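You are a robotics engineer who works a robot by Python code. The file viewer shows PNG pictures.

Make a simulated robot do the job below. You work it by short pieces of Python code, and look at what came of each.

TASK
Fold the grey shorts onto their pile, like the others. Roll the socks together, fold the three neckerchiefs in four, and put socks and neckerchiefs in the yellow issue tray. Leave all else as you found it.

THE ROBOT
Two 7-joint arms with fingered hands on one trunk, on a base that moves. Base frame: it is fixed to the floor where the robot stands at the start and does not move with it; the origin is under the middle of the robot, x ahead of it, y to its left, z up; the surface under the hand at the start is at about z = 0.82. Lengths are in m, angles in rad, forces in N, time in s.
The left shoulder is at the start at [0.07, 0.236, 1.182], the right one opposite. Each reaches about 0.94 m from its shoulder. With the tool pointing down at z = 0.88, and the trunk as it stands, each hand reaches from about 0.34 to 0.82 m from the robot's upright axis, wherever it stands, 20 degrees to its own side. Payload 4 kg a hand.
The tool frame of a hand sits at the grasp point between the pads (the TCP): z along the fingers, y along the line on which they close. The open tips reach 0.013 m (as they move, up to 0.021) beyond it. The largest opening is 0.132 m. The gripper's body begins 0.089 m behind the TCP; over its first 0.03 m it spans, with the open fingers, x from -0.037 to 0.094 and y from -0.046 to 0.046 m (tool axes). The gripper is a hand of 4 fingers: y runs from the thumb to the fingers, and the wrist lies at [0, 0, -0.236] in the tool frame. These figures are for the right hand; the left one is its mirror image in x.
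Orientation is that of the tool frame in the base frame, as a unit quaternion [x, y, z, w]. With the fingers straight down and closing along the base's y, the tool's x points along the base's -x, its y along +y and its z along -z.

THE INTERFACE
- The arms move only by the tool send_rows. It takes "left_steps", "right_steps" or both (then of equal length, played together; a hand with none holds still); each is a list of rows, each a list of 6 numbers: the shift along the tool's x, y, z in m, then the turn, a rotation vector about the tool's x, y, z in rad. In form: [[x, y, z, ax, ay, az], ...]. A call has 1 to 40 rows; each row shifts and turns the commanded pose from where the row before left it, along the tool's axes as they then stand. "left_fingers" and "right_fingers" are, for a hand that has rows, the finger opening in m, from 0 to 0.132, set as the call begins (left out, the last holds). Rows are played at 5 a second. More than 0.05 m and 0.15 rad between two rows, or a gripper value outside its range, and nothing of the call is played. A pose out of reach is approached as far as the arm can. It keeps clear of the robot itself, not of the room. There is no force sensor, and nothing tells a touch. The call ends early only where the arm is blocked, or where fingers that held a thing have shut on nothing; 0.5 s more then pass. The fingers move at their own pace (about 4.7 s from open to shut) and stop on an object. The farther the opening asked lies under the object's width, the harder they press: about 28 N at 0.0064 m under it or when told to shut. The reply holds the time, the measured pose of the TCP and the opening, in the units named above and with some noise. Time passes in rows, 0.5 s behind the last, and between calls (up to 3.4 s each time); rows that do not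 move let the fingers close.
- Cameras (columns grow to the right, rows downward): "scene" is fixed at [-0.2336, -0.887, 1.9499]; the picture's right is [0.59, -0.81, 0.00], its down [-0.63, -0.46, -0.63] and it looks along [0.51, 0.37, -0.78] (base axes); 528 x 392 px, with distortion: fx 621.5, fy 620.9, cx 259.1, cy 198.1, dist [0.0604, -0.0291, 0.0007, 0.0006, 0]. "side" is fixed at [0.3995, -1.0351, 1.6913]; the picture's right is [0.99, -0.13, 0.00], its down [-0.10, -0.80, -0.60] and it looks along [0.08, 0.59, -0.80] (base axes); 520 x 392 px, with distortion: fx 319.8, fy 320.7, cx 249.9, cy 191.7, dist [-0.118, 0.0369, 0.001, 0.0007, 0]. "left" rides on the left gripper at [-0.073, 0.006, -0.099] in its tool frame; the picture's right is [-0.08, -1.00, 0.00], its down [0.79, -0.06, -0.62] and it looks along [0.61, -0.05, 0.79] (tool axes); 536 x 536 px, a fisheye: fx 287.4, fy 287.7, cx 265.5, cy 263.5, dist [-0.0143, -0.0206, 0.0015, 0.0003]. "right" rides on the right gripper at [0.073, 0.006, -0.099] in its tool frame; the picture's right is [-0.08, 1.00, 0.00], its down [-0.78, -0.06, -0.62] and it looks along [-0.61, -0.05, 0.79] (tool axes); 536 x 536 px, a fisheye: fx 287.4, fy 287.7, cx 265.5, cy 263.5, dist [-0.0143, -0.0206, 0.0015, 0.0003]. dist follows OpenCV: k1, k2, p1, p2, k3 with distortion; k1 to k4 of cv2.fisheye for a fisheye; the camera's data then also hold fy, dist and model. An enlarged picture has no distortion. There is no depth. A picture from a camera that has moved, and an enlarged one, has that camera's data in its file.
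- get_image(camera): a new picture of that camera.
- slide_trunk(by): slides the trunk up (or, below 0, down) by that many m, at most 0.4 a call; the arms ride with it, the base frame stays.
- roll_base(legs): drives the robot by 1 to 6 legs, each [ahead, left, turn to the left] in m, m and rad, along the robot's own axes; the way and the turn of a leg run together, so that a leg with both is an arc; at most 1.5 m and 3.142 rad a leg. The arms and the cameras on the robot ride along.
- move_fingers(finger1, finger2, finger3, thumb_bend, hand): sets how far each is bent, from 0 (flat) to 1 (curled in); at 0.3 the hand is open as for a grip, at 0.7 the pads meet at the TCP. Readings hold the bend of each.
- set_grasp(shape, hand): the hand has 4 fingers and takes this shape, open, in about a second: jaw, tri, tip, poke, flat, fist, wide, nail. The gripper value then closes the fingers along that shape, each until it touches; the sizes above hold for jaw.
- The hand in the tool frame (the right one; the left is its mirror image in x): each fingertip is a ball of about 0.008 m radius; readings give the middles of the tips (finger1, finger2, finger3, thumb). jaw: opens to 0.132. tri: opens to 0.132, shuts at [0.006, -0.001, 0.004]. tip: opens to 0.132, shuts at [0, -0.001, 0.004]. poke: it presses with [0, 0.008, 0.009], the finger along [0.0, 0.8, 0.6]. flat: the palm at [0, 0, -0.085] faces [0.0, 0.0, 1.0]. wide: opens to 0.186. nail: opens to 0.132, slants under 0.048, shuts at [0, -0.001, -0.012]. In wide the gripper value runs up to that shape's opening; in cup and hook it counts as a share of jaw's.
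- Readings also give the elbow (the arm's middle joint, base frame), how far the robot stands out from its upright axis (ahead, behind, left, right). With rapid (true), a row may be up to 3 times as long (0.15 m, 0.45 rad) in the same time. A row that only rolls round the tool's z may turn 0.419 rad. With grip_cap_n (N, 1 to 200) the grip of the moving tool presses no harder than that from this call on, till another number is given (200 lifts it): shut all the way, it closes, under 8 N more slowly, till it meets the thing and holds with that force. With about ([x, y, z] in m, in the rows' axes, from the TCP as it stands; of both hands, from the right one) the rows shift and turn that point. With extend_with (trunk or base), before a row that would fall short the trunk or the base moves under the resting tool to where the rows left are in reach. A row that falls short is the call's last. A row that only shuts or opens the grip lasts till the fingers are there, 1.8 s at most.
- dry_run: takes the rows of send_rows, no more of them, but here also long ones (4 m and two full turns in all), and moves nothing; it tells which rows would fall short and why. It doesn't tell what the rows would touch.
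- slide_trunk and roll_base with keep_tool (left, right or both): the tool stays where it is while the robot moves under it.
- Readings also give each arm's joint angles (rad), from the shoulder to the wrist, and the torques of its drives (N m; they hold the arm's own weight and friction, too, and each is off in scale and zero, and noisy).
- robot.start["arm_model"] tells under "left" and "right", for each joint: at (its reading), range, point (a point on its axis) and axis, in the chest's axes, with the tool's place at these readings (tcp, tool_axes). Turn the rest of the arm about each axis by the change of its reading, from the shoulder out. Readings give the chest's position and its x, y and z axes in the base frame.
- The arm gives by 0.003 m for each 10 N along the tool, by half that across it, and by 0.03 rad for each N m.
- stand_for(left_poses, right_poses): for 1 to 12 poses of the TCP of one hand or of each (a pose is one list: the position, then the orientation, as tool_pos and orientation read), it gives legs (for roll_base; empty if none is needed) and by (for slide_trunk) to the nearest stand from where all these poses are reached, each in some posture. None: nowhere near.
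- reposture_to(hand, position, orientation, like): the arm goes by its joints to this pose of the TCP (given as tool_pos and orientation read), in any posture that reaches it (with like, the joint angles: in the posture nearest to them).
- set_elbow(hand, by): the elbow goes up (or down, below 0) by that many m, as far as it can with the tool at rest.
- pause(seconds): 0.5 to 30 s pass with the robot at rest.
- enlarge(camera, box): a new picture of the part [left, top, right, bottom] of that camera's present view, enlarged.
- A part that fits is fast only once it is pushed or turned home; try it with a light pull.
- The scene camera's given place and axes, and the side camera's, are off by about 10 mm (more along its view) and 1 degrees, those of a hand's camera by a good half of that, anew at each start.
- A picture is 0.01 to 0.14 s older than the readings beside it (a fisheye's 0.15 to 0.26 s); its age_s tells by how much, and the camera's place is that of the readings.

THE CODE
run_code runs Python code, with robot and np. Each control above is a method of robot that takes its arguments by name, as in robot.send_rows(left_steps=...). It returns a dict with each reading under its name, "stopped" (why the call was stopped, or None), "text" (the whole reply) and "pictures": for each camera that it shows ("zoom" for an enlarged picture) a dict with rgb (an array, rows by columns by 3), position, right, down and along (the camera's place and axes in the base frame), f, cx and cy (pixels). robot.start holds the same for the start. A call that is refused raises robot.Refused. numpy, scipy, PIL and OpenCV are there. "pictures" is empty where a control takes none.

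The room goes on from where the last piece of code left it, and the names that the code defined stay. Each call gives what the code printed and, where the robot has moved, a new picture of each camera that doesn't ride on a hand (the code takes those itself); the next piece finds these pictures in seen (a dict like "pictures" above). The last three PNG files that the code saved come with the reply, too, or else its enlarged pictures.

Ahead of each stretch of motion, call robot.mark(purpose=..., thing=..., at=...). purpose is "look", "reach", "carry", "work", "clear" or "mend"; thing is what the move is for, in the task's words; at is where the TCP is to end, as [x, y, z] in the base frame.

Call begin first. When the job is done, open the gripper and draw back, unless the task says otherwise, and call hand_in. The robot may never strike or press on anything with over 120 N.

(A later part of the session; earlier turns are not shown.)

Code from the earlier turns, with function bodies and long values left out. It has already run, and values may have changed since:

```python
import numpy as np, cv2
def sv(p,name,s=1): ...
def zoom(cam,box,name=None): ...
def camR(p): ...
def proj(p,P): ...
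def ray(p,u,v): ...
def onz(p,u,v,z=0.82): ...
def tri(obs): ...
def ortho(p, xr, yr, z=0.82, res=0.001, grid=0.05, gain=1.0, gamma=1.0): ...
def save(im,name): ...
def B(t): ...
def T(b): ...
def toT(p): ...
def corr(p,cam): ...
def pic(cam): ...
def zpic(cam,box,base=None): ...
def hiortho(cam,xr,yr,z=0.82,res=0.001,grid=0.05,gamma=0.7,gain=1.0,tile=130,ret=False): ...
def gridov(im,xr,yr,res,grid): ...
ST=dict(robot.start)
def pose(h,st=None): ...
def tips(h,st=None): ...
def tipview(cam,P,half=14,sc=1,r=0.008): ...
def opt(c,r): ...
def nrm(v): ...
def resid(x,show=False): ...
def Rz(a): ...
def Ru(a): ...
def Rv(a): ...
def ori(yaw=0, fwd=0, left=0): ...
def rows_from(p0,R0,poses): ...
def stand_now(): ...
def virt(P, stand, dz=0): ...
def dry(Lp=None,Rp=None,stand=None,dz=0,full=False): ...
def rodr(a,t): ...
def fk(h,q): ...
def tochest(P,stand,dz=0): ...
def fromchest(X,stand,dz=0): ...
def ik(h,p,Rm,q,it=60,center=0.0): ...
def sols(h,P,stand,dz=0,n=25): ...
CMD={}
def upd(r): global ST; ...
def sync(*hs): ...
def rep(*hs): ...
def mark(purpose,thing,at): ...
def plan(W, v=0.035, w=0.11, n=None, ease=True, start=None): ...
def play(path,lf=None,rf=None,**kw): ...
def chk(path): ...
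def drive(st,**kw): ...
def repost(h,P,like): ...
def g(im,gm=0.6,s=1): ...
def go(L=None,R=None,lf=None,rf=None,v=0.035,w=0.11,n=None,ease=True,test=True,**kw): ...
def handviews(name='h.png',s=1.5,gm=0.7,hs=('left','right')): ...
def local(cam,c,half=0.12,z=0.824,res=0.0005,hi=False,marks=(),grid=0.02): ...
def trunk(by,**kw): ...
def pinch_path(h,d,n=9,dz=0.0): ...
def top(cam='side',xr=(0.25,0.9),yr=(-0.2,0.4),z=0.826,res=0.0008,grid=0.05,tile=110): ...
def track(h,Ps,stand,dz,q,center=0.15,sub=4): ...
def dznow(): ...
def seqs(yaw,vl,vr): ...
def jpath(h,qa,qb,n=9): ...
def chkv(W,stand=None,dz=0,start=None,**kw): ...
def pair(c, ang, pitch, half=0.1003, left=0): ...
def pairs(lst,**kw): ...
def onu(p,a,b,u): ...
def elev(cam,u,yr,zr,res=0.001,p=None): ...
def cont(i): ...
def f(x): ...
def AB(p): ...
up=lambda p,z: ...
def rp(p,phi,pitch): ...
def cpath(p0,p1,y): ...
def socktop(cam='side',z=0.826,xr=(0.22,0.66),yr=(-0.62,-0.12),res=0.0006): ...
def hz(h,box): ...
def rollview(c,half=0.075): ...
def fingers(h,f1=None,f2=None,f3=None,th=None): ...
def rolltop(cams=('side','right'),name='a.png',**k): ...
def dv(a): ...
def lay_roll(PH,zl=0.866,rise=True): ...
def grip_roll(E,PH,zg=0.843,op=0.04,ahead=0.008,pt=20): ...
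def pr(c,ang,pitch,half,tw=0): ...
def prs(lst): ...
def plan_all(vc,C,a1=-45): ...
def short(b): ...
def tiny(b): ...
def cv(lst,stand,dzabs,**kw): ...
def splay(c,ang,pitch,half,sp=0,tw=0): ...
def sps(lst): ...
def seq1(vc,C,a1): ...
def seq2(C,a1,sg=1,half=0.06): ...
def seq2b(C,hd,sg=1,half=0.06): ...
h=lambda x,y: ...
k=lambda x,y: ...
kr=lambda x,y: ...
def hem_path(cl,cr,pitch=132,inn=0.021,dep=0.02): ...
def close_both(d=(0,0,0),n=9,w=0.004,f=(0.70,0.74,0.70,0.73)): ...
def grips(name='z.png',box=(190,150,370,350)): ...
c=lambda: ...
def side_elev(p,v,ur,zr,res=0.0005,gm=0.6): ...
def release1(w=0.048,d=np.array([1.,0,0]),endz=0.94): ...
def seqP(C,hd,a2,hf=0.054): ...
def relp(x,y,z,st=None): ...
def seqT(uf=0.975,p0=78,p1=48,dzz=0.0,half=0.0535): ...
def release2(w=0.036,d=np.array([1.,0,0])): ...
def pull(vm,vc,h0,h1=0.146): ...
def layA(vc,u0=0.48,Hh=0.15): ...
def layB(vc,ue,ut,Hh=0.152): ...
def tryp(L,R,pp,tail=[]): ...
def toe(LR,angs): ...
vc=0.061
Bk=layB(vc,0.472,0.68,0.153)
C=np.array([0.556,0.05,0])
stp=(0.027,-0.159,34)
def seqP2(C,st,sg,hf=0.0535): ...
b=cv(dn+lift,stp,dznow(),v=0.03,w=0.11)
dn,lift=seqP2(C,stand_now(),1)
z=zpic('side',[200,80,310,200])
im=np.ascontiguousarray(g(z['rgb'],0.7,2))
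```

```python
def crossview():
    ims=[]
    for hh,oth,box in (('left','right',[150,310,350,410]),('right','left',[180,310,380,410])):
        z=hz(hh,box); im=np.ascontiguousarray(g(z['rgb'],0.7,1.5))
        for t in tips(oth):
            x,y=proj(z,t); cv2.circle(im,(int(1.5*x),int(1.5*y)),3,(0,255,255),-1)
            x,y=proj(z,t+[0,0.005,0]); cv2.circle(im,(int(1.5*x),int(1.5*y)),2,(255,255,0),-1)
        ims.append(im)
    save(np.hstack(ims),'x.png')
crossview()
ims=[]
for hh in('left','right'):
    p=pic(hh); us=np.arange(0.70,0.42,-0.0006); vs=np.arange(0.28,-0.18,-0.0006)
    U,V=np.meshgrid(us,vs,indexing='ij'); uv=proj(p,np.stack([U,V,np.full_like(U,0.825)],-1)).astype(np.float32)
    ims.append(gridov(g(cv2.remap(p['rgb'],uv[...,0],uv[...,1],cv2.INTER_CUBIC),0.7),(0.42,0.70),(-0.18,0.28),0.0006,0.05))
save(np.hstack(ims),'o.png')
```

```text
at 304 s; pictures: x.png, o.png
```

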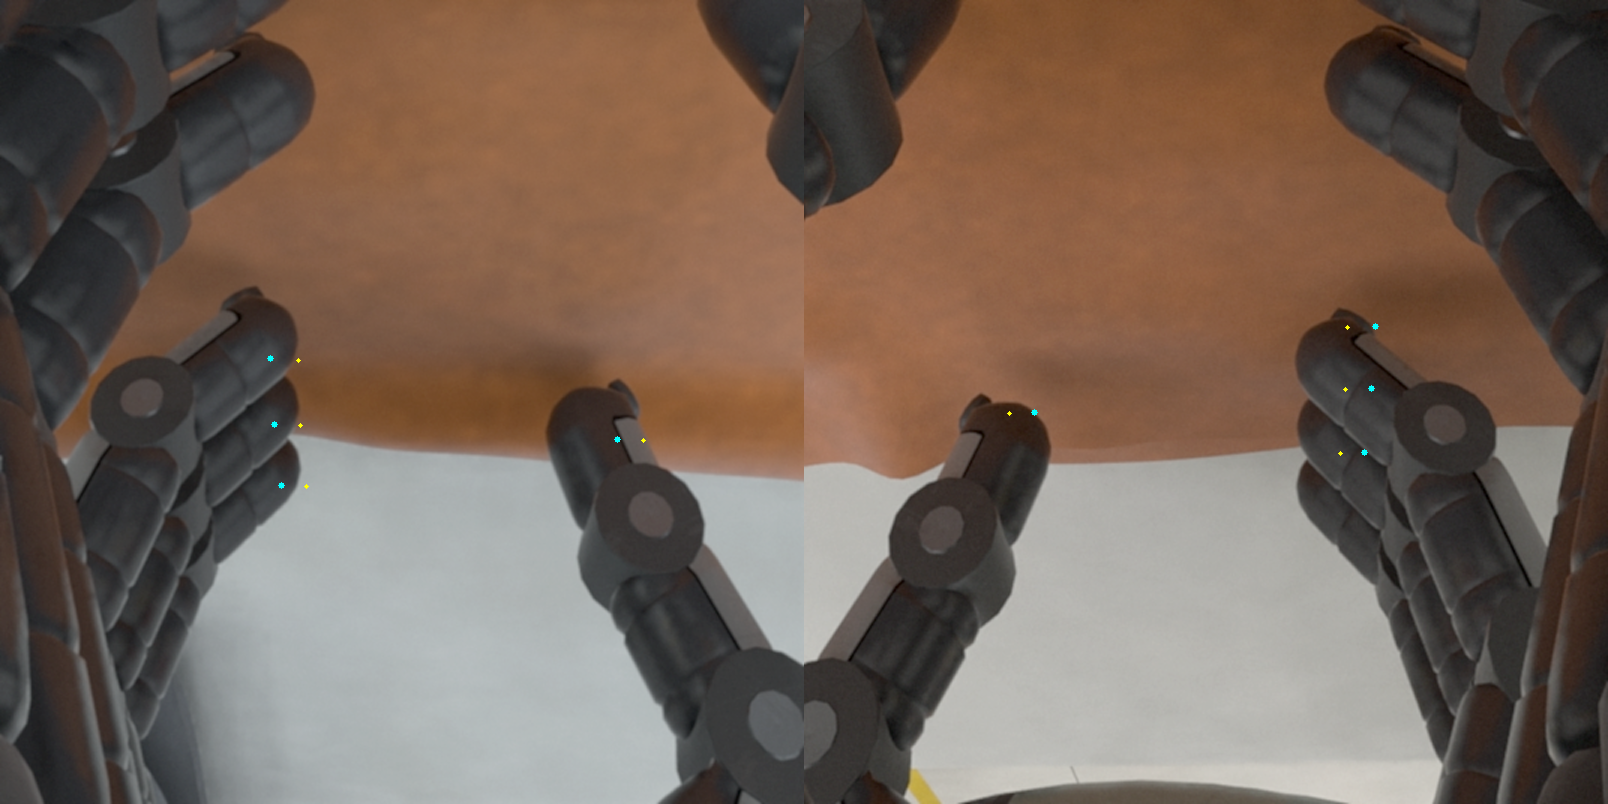

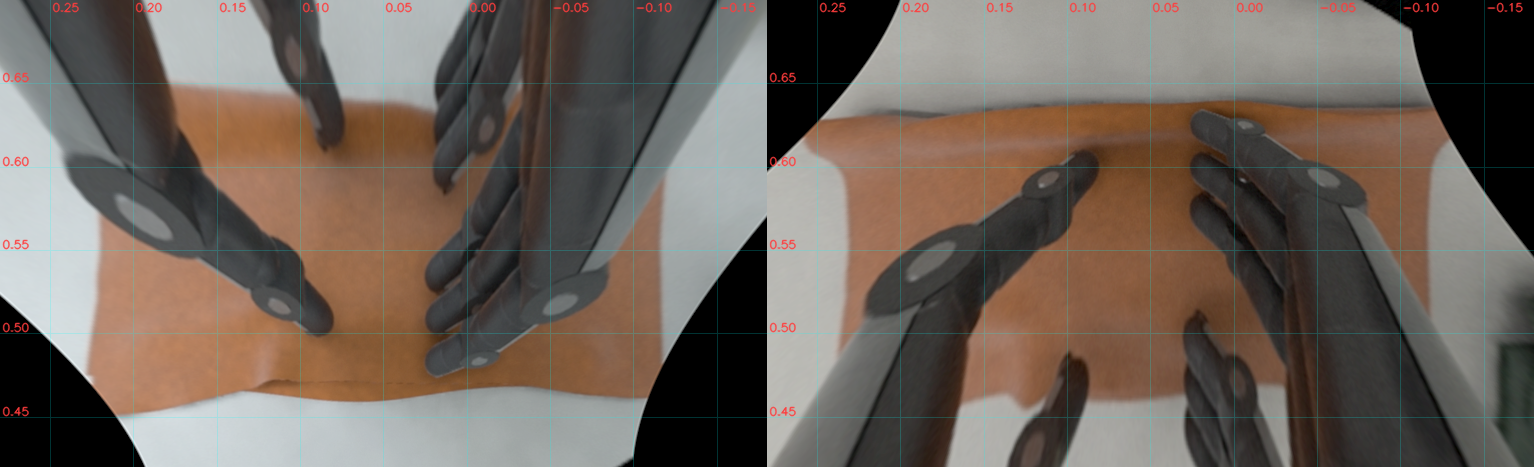

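```python
Rm90=Rz(90)@ori(90,0)
mark('work','orange neckerchief',(0.498,0.052,0.832))
go([((0.4985,0.052,0.832),Rm90)],[((0.6095,0.056,0.834),Rm90)],n=3); rep()
def devz(hh): return pose(hh)[0][2]-CMD[hh][0][2]
adj={hh:float(np.clip(devz(hh)-0.0022,-0.0025,0.002)) for hh in CMD}; print(adj)
play({hh:pinch_path(hh,(0,0,0),8,adj[hh]) for hh in CMD},0.005,0.005); rep()
for hh in('left','right'): fingers(hh,0.69,0.73,0.69,0.72)
print(ST['left_bend'],ST['right_bend']); grips(); handviews()
```

```text
left p [0.5   0.052 0.834] dev [1.2 0.  2.3] rot [-0.006 -0.003  0.001] w 0.0473 q [ 1.82 -0.17 -2.12  1.39 -1.02  0.33  0.99] elb [0.28 0.2  1.27]
right p [0.61  0.056 0.836] dev [-0.   0.2  2.4] rot [ 0.     0.    -0.005] w 0.0479 q [ 1.81  0.34 -2.18  1.43 -1.08  0.29 -1.45] elb [ 0.54 -0.2   1.27]
{'left': 0.00010000000000007963, 'right': 0.0002000000000000686}
left p [0.499 0.051 0.834] dev [ 0.3 -0.6  2.2] rot [-0.004 -0.003  0.001] w 0.0018 q [ 1.82 -0.17 -2.12  1.4  -1.02  0.33  0.99] elb [0.28 0.2  1.27]
right p [0.61  0.056 0.836] dev [0.2 0.4 2.1] rot [ 0.004 -0.001 -0.005] w 0.0031 q [ 1.81  0.34 -2.18  1.43 -1.08  0.28 -1.45] elb [ 0.54 -0.2   1.27]
[0.7, 0.7, 0.69, 0.69] [0.69, 0.7, 0.69, 0.71]
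at 310 s; pictures: scene, side, z.png, h.png
```

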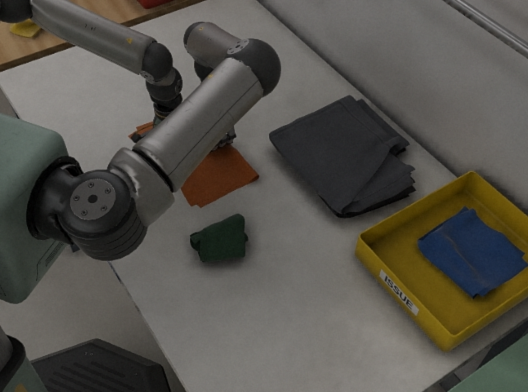

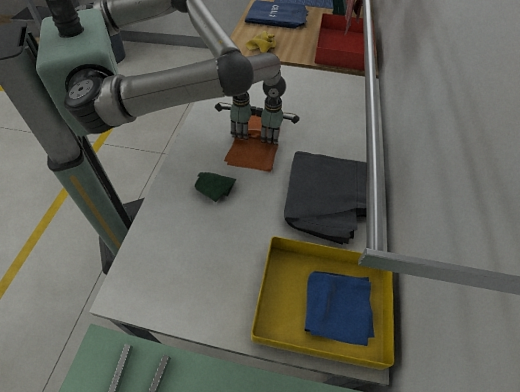

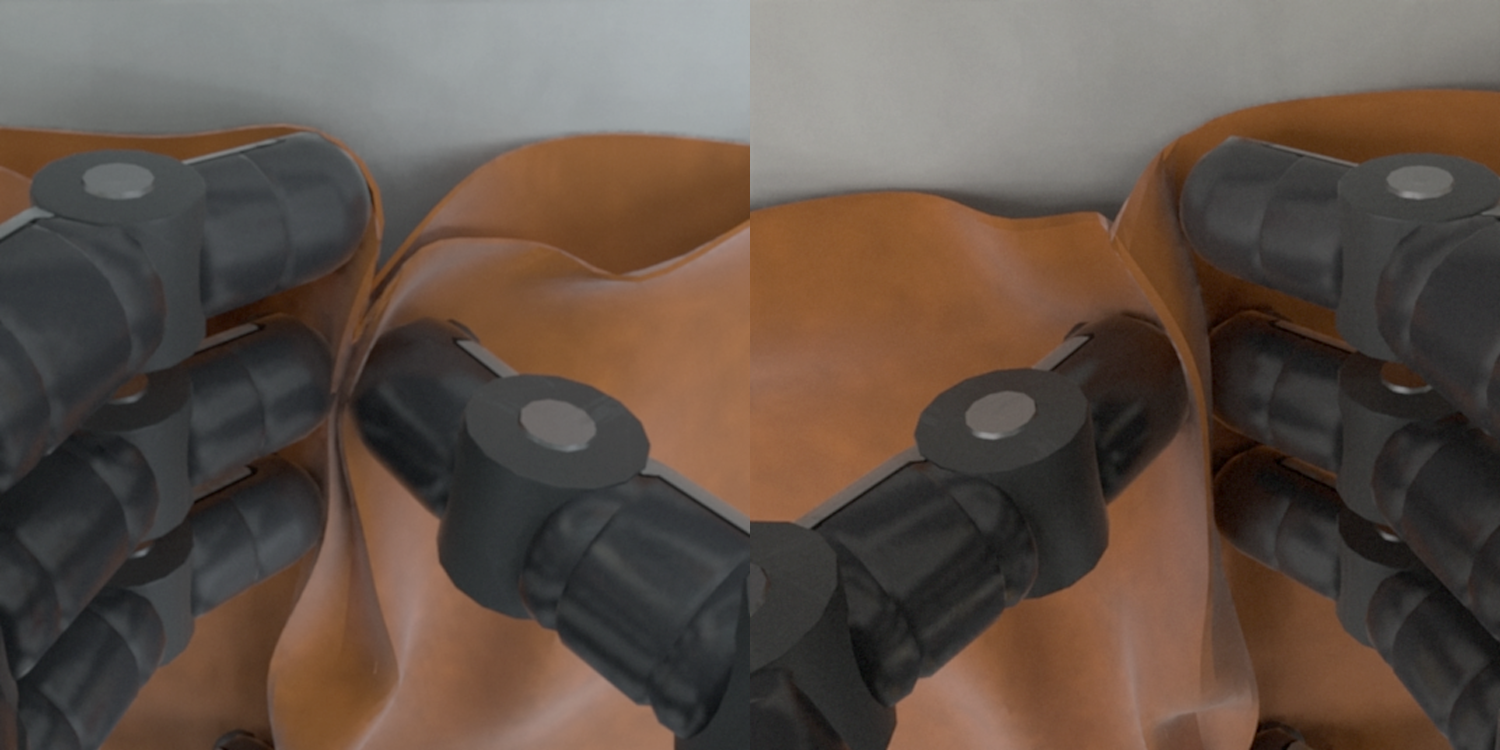

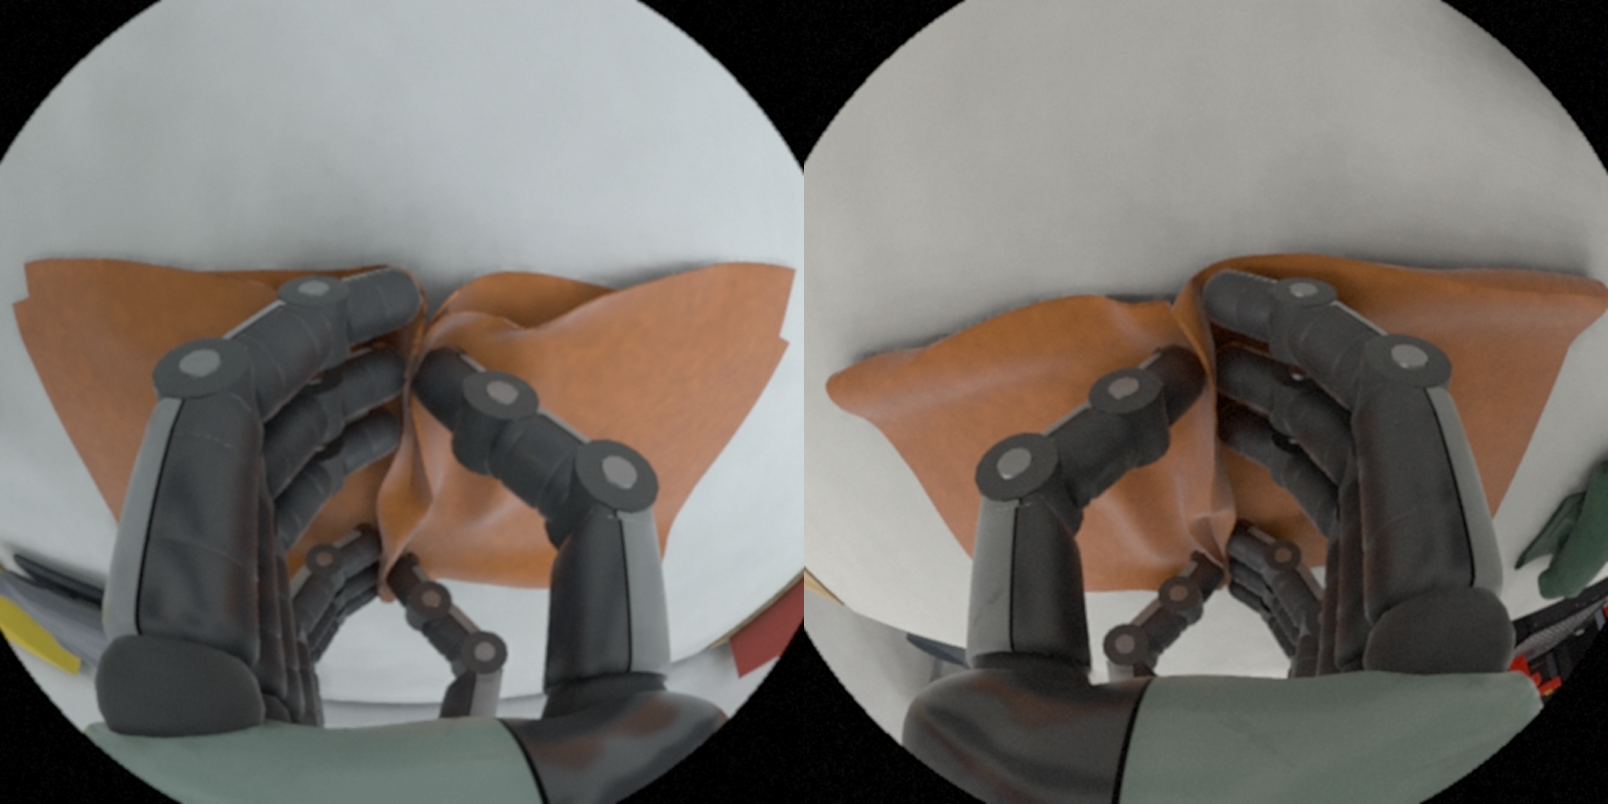

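```python
hf=0.056; C=np.array([0.554,0.054,0])
dn,lift=seqP2(C,stand_now(),1,hf)
mark('carry','orange neckerchief',lift[-1][0])
go([((0.498,0.052,0.895),Rm90)],[((0.610,0.056,0.897),Rm90)],v=0.02); rep(); handviews()
z=zpic('side',[200,80,310,200]); save(g(z['rgb'],0.7,2),'a.png')
```

```text
left p [0.499 0.053 0.895] dev [0.9 0.8 0.5] rot [ 0.001 -0.004  0.001] w 0.0144 q [ 1.92 -0.13 -2.04  1.44 -1.1   0.4   1.  ] elb [0.26 0.2  1.31]
right p [0.61  0.056 0.897] dev [0.2 0.4 0.5] rot [ 0.004 -0.001 -0.003] w 0.0146 q [ 1.91  0.37 -2.14  1.48 -1.16  0.35 -1.45] elb [ 0.54 -0.21  1.3 ]
at 312 s; pictures: scene, side, h.png, a.png
```

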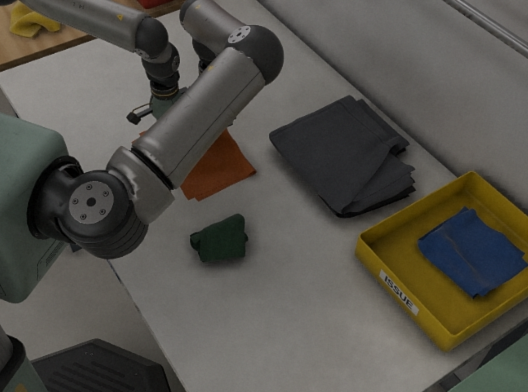

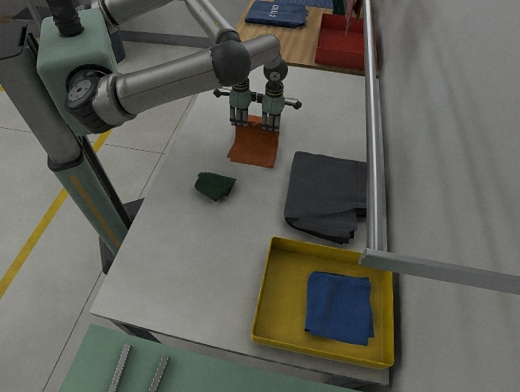

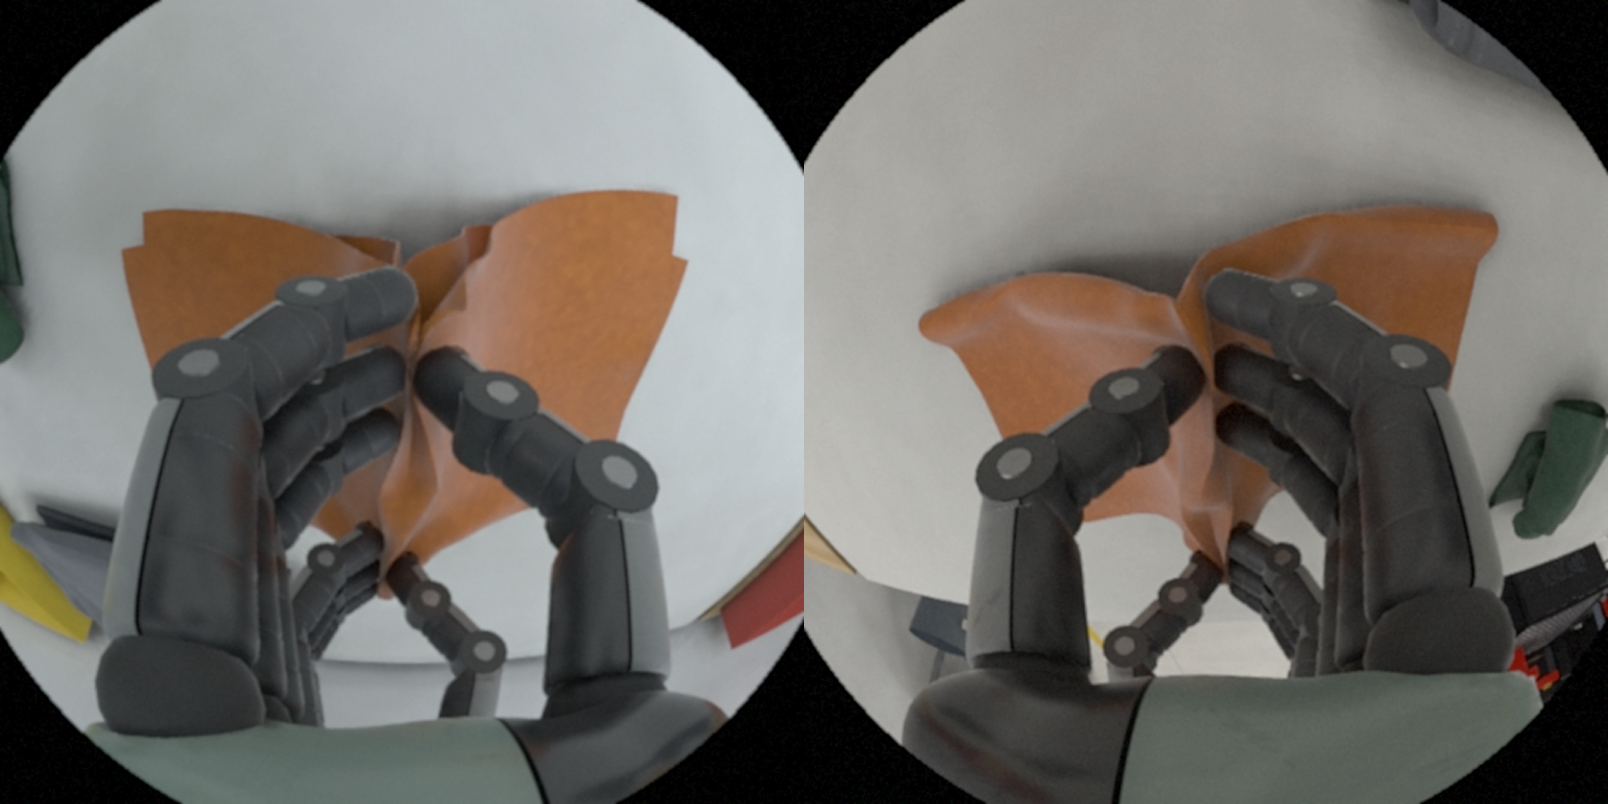

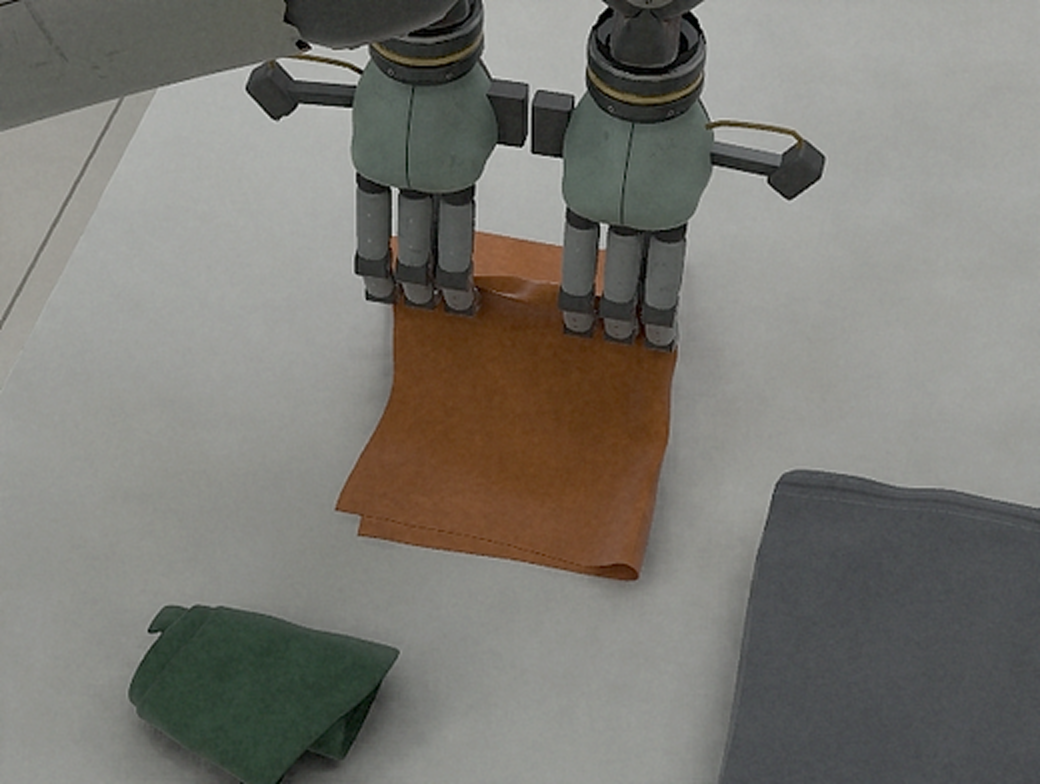

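```python
z1=hz('left',[190,120,370,300]); z2=hz('right',[160,120,340,300])
save(np.hstack([g(z1['rgb'],0.7,1.5),g(z2['rgb'],0.7,1.5)]),'z.png')
zc=zpic('scene',[120,100,280,220]); save(g(zc['rgb'],0.6,2),'b.png')
```

```text
at 312 s; pictures: z.png, b.png
```

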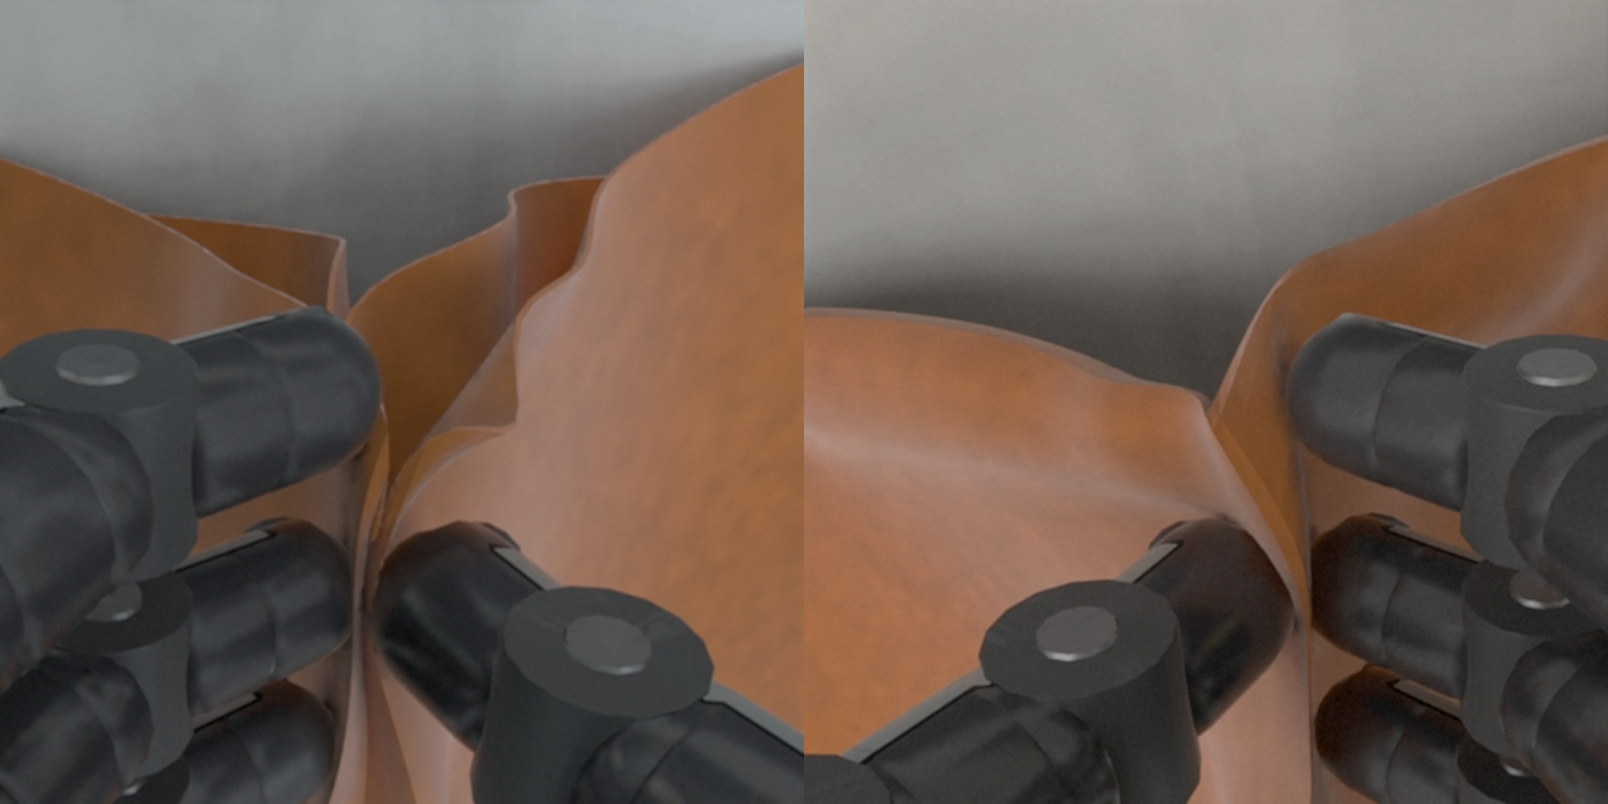

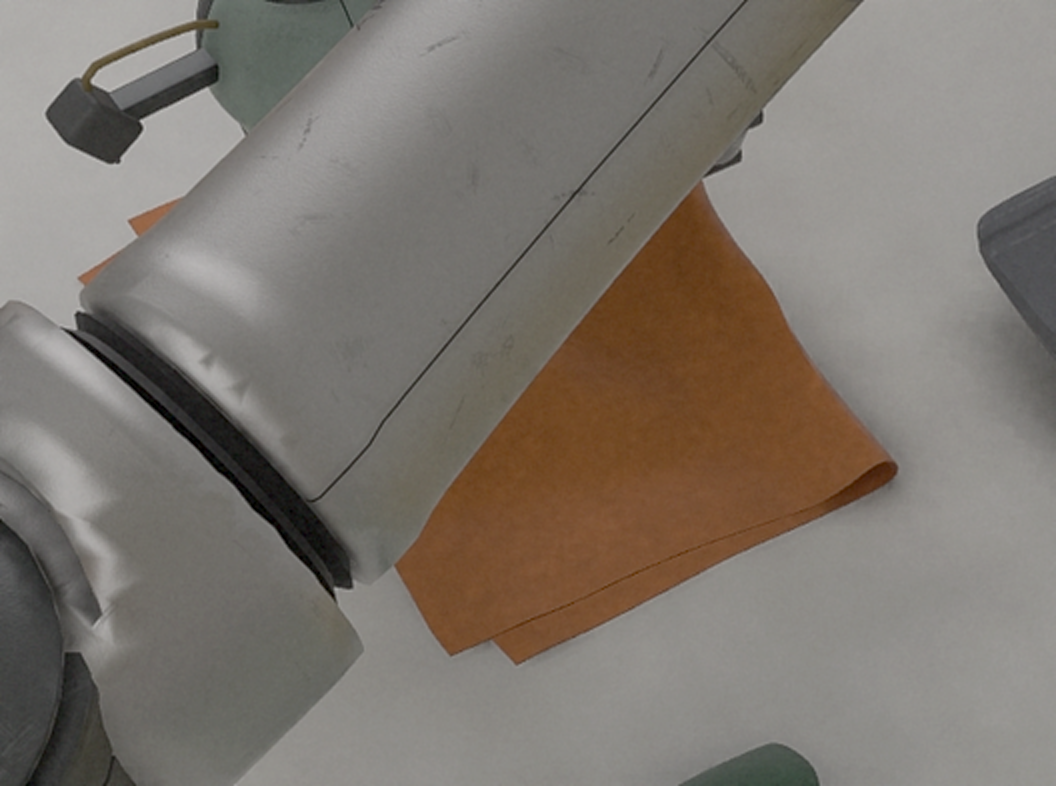

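```python
print(cv(lift[1:],tuple(stand_now()),dznow(),v=0.028,w=0.1))
go(*prs(lift[1:]),v=0.028,w=0.1); rep(); handviews()
z=zpic('side',[190,40,320,200]); save(g(z['rgb'],0.7,2),'a.png')
```

```text
['OK']
left p [0.485 0.223 1.075] dev [-0.1  0.3  0.3] rot [-0.002  0.001  0.002] w 0.0146 q [ 2.46  0.1  -2.2   2.05 -1.06 -0.14  0.41] elb [0.14 0.22 1.46]
right p [0.559 0.139 1.075] dev [-0.8  0.   0.2] rot [-0.002 -0.004  0.003] w 0.0146 q [ 2.12  0.44 -1.85  2.06 -1.23 -0.37 -0.1 ] elb [ 0.52 -0.25  1.37]
at 318 s; pictures: scene, side, h.png, a.png
```

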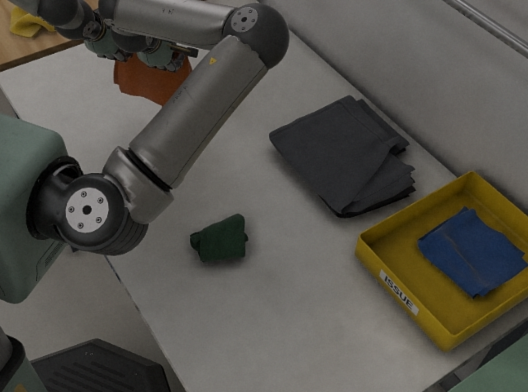

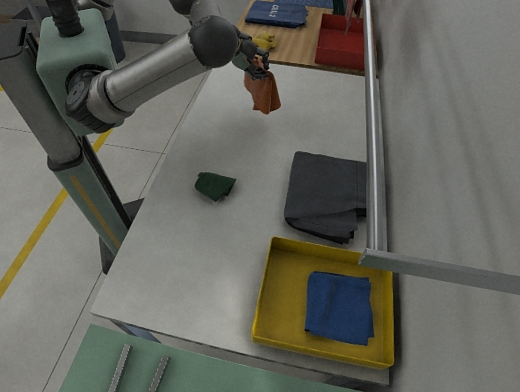

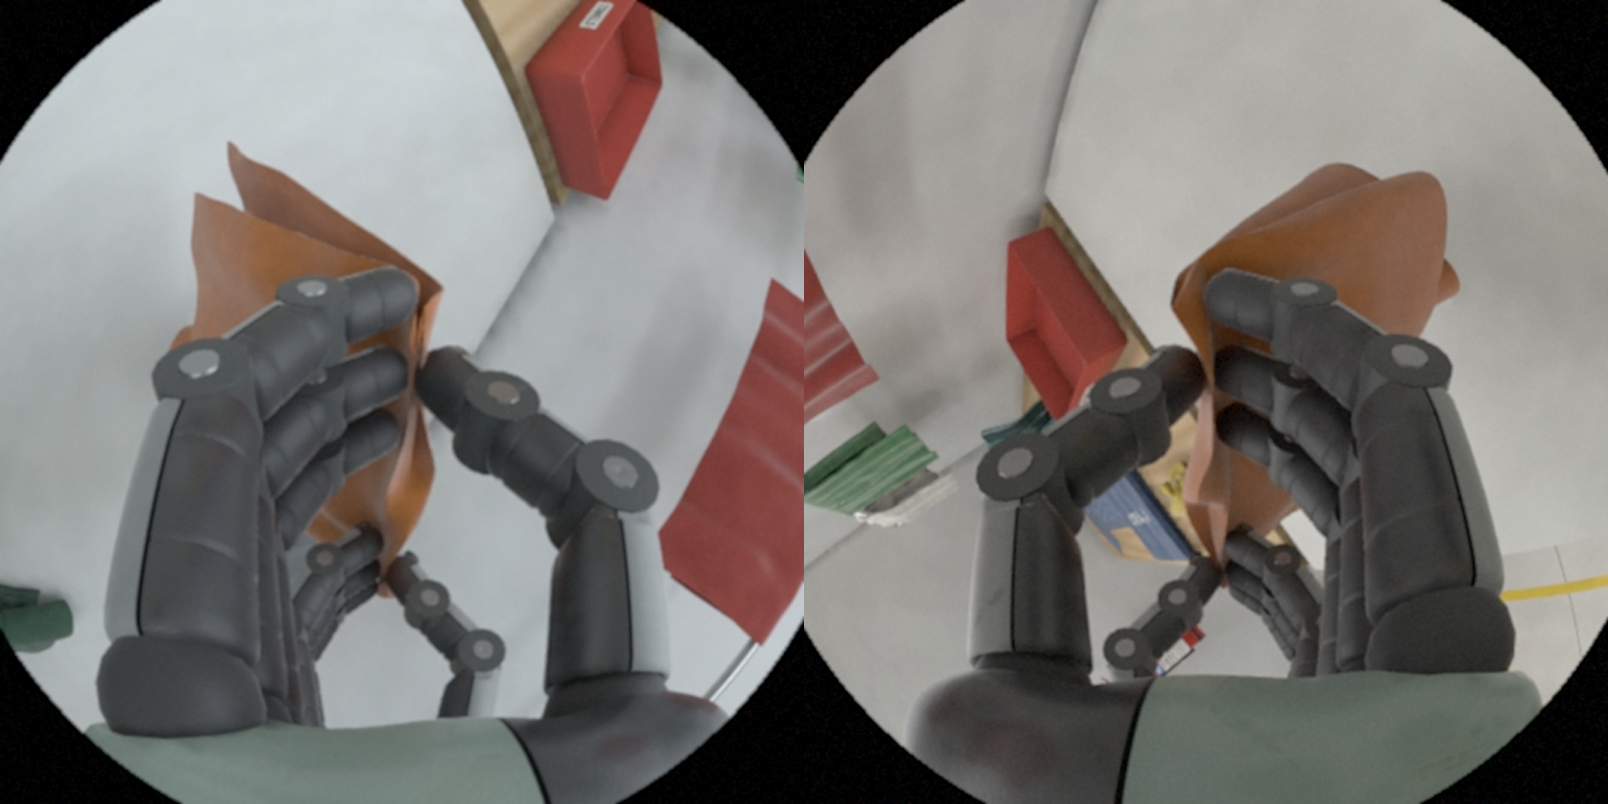

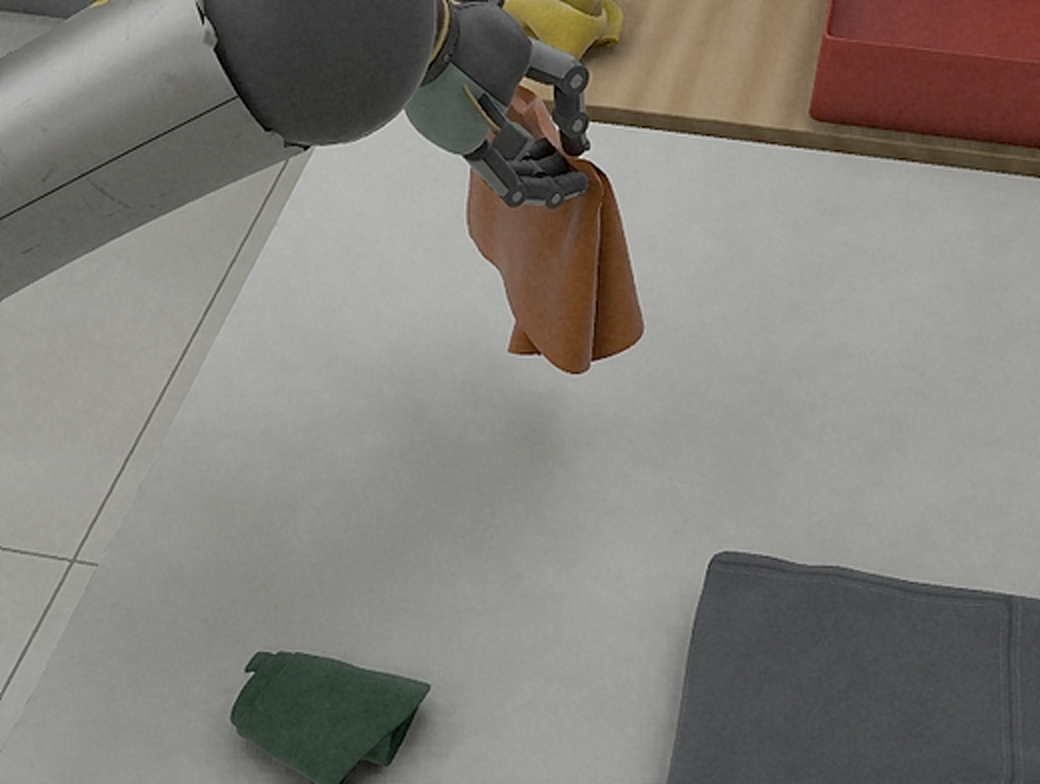

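```python
z1=hz('left',[90,80,330,400]); z2=hz('right',[220,80,460,400])
save(np.hstack([g(z1['rgb'],0.7,1.5),g(z2['rgb'],0.7,1.5)]),'z.png')
zc=zpic('scene',[95,35,215,125]); save(g(zc['rgb'],0.55,2),'b.png')
zs=zpic('side',[225,55,305,125]); save(g(zs['rgb'],0.7,2),'a.png')
```

```text
at 318 s; pictures: z.png, b.png, a.png
```

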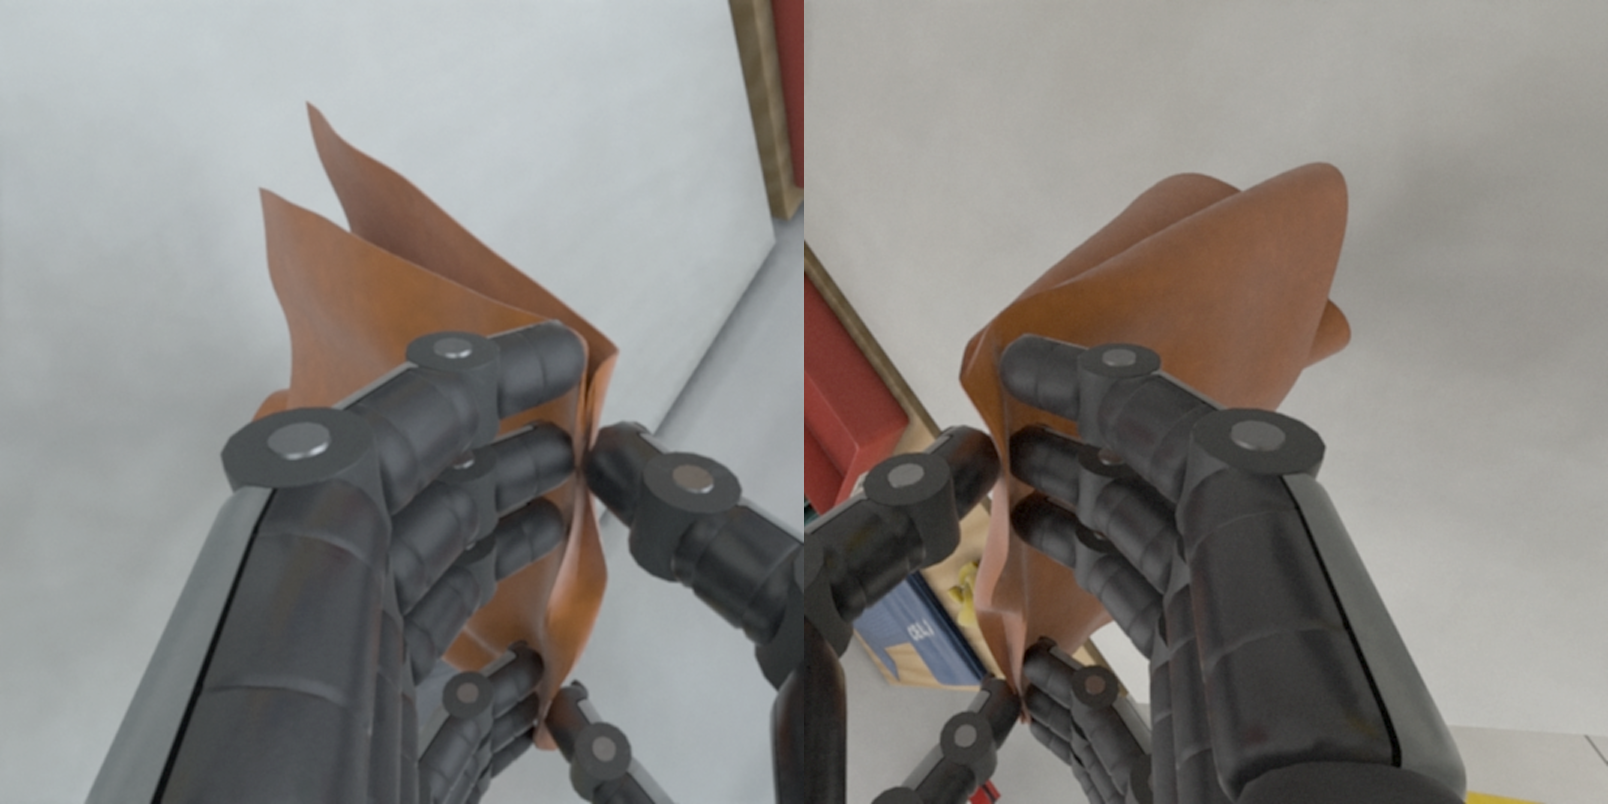

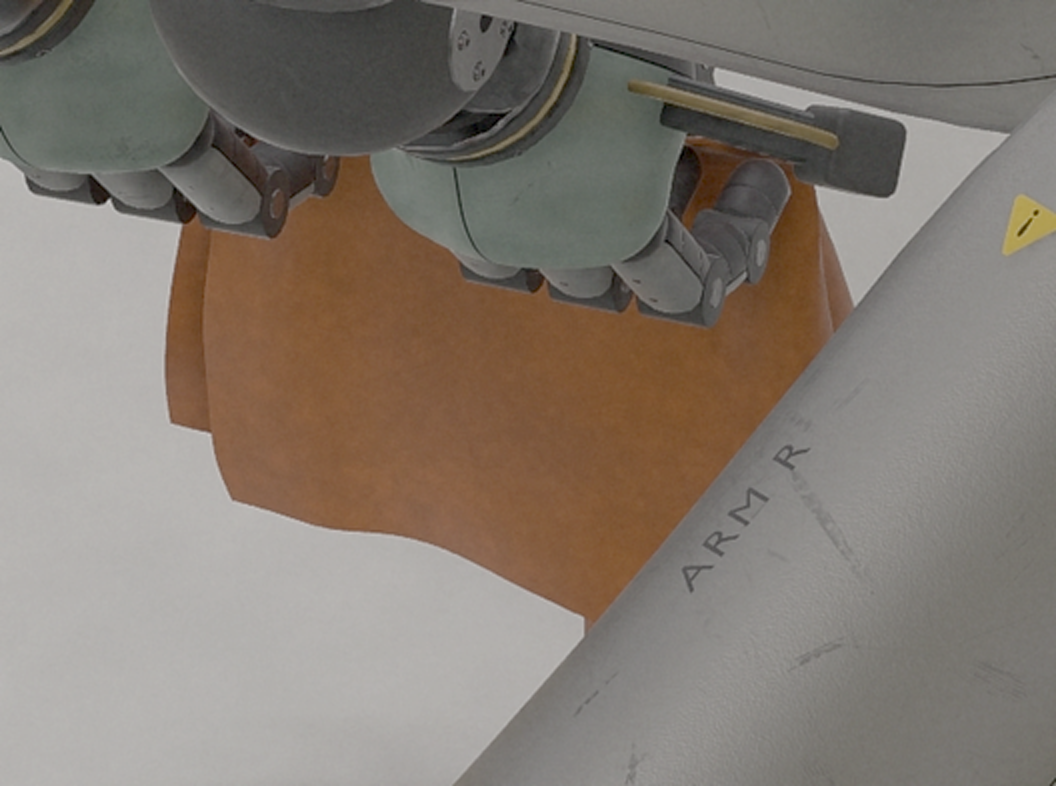

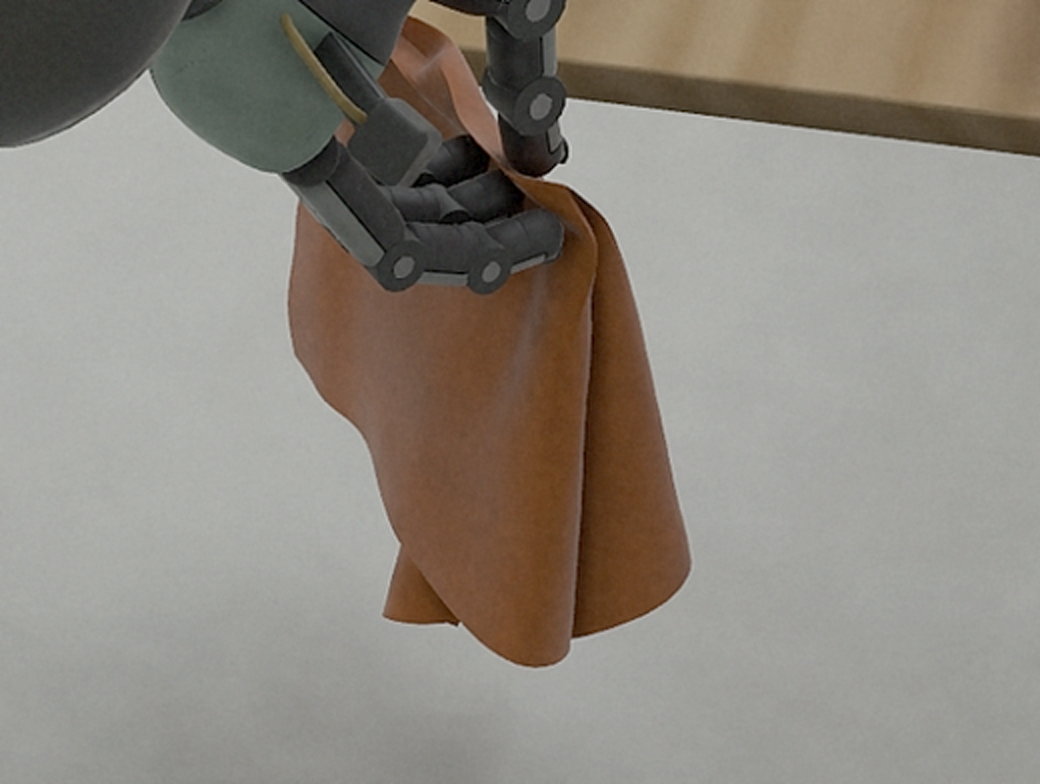

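```python
k15=lambda x,y:((x+0.5)/1.5-0.5,(y+0.5)/1.5-0.5)
pL,pR=pose('left')[0],pose('right')[0]; mid=(pL+pR)/2; M=Rz(-42)
loc=lambda X:(M@(X-mid)).round(3)
for nm,obs in dict(inner=[(zs,*h(385,615)),(z2,*k15(1349-804,335))],inner2=[(zs,*h(457,625)),(z2,*k15(1345-804,322))],
    rearL=[(zc,*h(233,499)),(z1,*k15(260,187))],frontL=[(zc,*h(171,423)),(z1,*k15(307,101))],
    rearR=[(zs,*h(550,664)),(z2,*k15(1330-804,165))],frontR=[(zs,*h(690,570)),(z2,*k15(1185-804,174))]).items():
    X,e=tri(obs); print(nm,X,np.round(e,4),'local(fwd,left,up)',loc(X))
```

```text
inner [0.522 0.136 0.894] [0. 0.] local(fwd,left,up) [-0.03  -0.034 -0.181]
inner2 [0.537 0.136 0.892] [0.01 0.01] local(fwd,left,up) [-0.018 -0.044 -0.183]
rearL [0.463 0.246 0.918] [0.001 0.001] local(fwd,left,up) [-0.     0.088 -0.157]
frontL [0.46  0.278 0.924] [0.001 0.001] local(fwd,left,up) [ 0.019  0.113 -0.151]
rearR [0.584 0.104 0.908] [0.003 0.003] local(fwd,left,up) [-0.005 -0.098 -0.168]
frontR [0.622 0.141 0.923] [0.007 0.007] local(fwd,left,up) [ 0.048 -0.097 -0.153]
at 318 s; pictures: none, as the robot has not moved
```

```python
ps=pic('side'); pc=pic('scene')
save(np.hstack([hiortho('side',(0.15,0.45),(-0.15,0.35),0.821,0.0007,ret=True),hiortho('scene',(0.15,0.45),(-0.15,0.35),0.821,0.0007,ret=True)]),'o.png')
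Cm=np.array([0.30,0.08,0]); stm=(-0.228,-0.129,34)
S=[(up(Cm+[0.0,0.05,0],1.04),65,15,hf),(up(Cm,1.0),90,0,hf),(up(Cm,0.84),90,0,hf),(up(Cm,0.90),90,0,hf),(up(Cm+[-0.03,0.05,0],0.95),60,20,0.12)]
print(cv(S,stm,dznow()))
for su in (-0.38,-0.44,-0.50):
  for pt in (80,92):
    S=[((0.15,0.08,0.93),0,50,0.15),((0.17,0.08,0.81),0,pt,0.15),((0.225,0.08,0.815),0,pt,0.15),((0.23,0.08,0.92),0,70,0.15),((0.25,0.08,1.05),0,55,0.15),((0.25,0.08,1.22),0,45,0.15)]
    print(su,pt,cv(S,(su,0.08,0),dznow()))
```

```text
['OK']
-0.38 80 [('left', '7, 8, 9, 10', 'joint 3, 5 at its end', '0.005 m and 0.017 rad'), ('right', '7, 8, 9, 10', 'joint 3, 5 at its end', '0.008 m and 0.035 rad')]
-0.38 92 [('left', '7, 8, 9, 10, 11, 22, 23, 24', 'joint 3, 5 at its end', '0.005 m and 0.017 rad'), ('right', '7, 8, 9, 10, 11, 22, 23, 24', 'joint 3, 5 at its end', '0.006 m and 0.035 rad')]
-0.44 80 [('left', '8, 10, 11', 'joint 3 at its end', '0.029 m and 0.122 rad'), ('right', '10, 11', 'joint 3 at its end', '0.026 m and 0.0 rad')]
-0.44 92 [('left', '12, 13, 14, 15', 'joint 3, 5 at its end', '0.011 m and 0.035 rad'), ('right', '12, 13, 14, 15', 'joint 3, 5 at its end', '0.008 m and 0.017 rad')]
-0.5 80 ['OK']
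-0.5 92 ['OK']
at 318 s; pictures: scene, side, o.png
```

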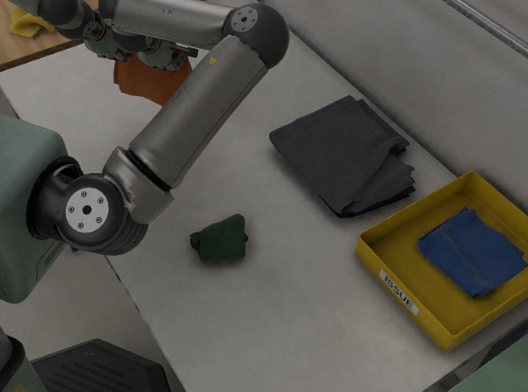

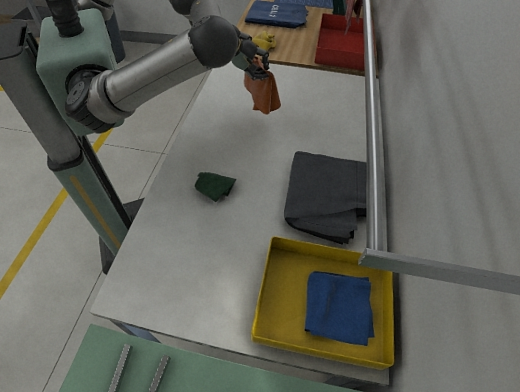

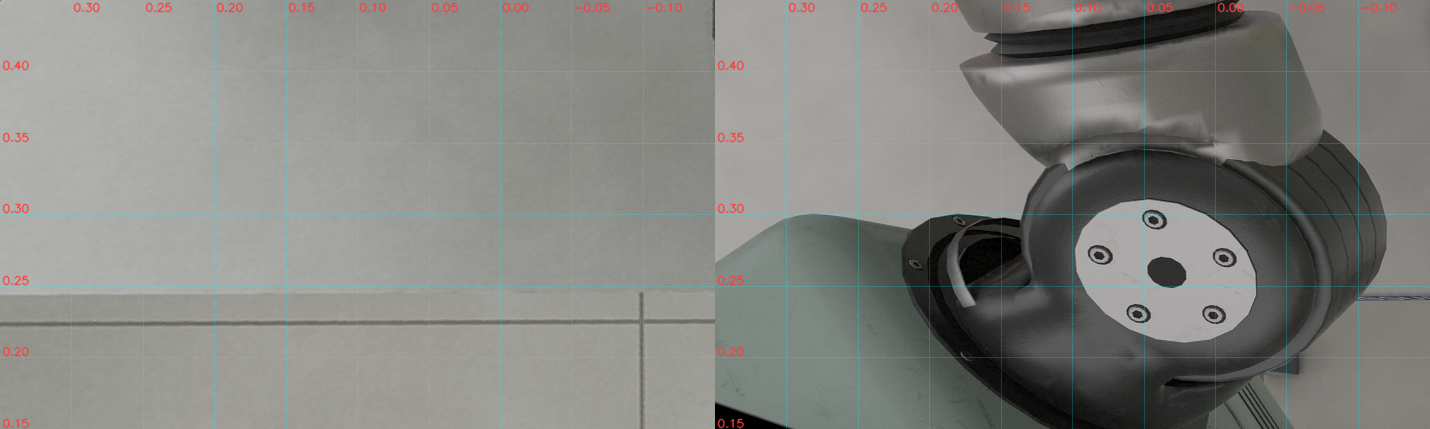

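```python
Cm=np.array([0.30,0.10,0]); stm=(-0.228,-0.109,34)
mark('mend','orange neckerchief',up(Cm,0.85))
drive(stm); rep()
S=[(up(Cm+[-0.01,0.06,0],1.055),66,22,hf),(up(Cm,1.018),90,5,hf)]
go(*prs(S),v=0.028,w=0.1); rep()
```

```text
stand [-0.223 -0.111 34.008]
left p [0.233 0.267 1.075] dev [0. 0. 0.] rot [0. 0. 0.] w 0.0146 q [ 2.46  0.1  -2.2   2.05 -1.06 -0.14  0.41] elb [-0.11  0.26  1.46]
right p [0.307 0.184 1.075] dev [0. 0. 0.] rot [0. 0. 0.] w 0.0146 q [ 2.12  0.44 -1.85  2.06 -1.23 -0.37 -0.1 ] elb [ 0.27 -0.21  1.37]
left p [0.245 0.1   1.018] dev [ 1.2 -0.5  0.2] rot [-0.004  0.003 -0.002] w 0.0146 q [ 2.2  -0.18 -2.    1.43 -1.2   0.64  0.98] elb [-0.01  0.21  1.39]
right p [0.357 0.1   1.018] dev [ 0.8 -0.2  0. ] rot [-0.004 -0.001 -0.002] w 0.0146 q [ 2.1   0.44 -2.04  1.53 -1.28  0.48 -1.48] elb [ 0.27 -0.21  1.36]
at 324 s; pictures: scene, side
```

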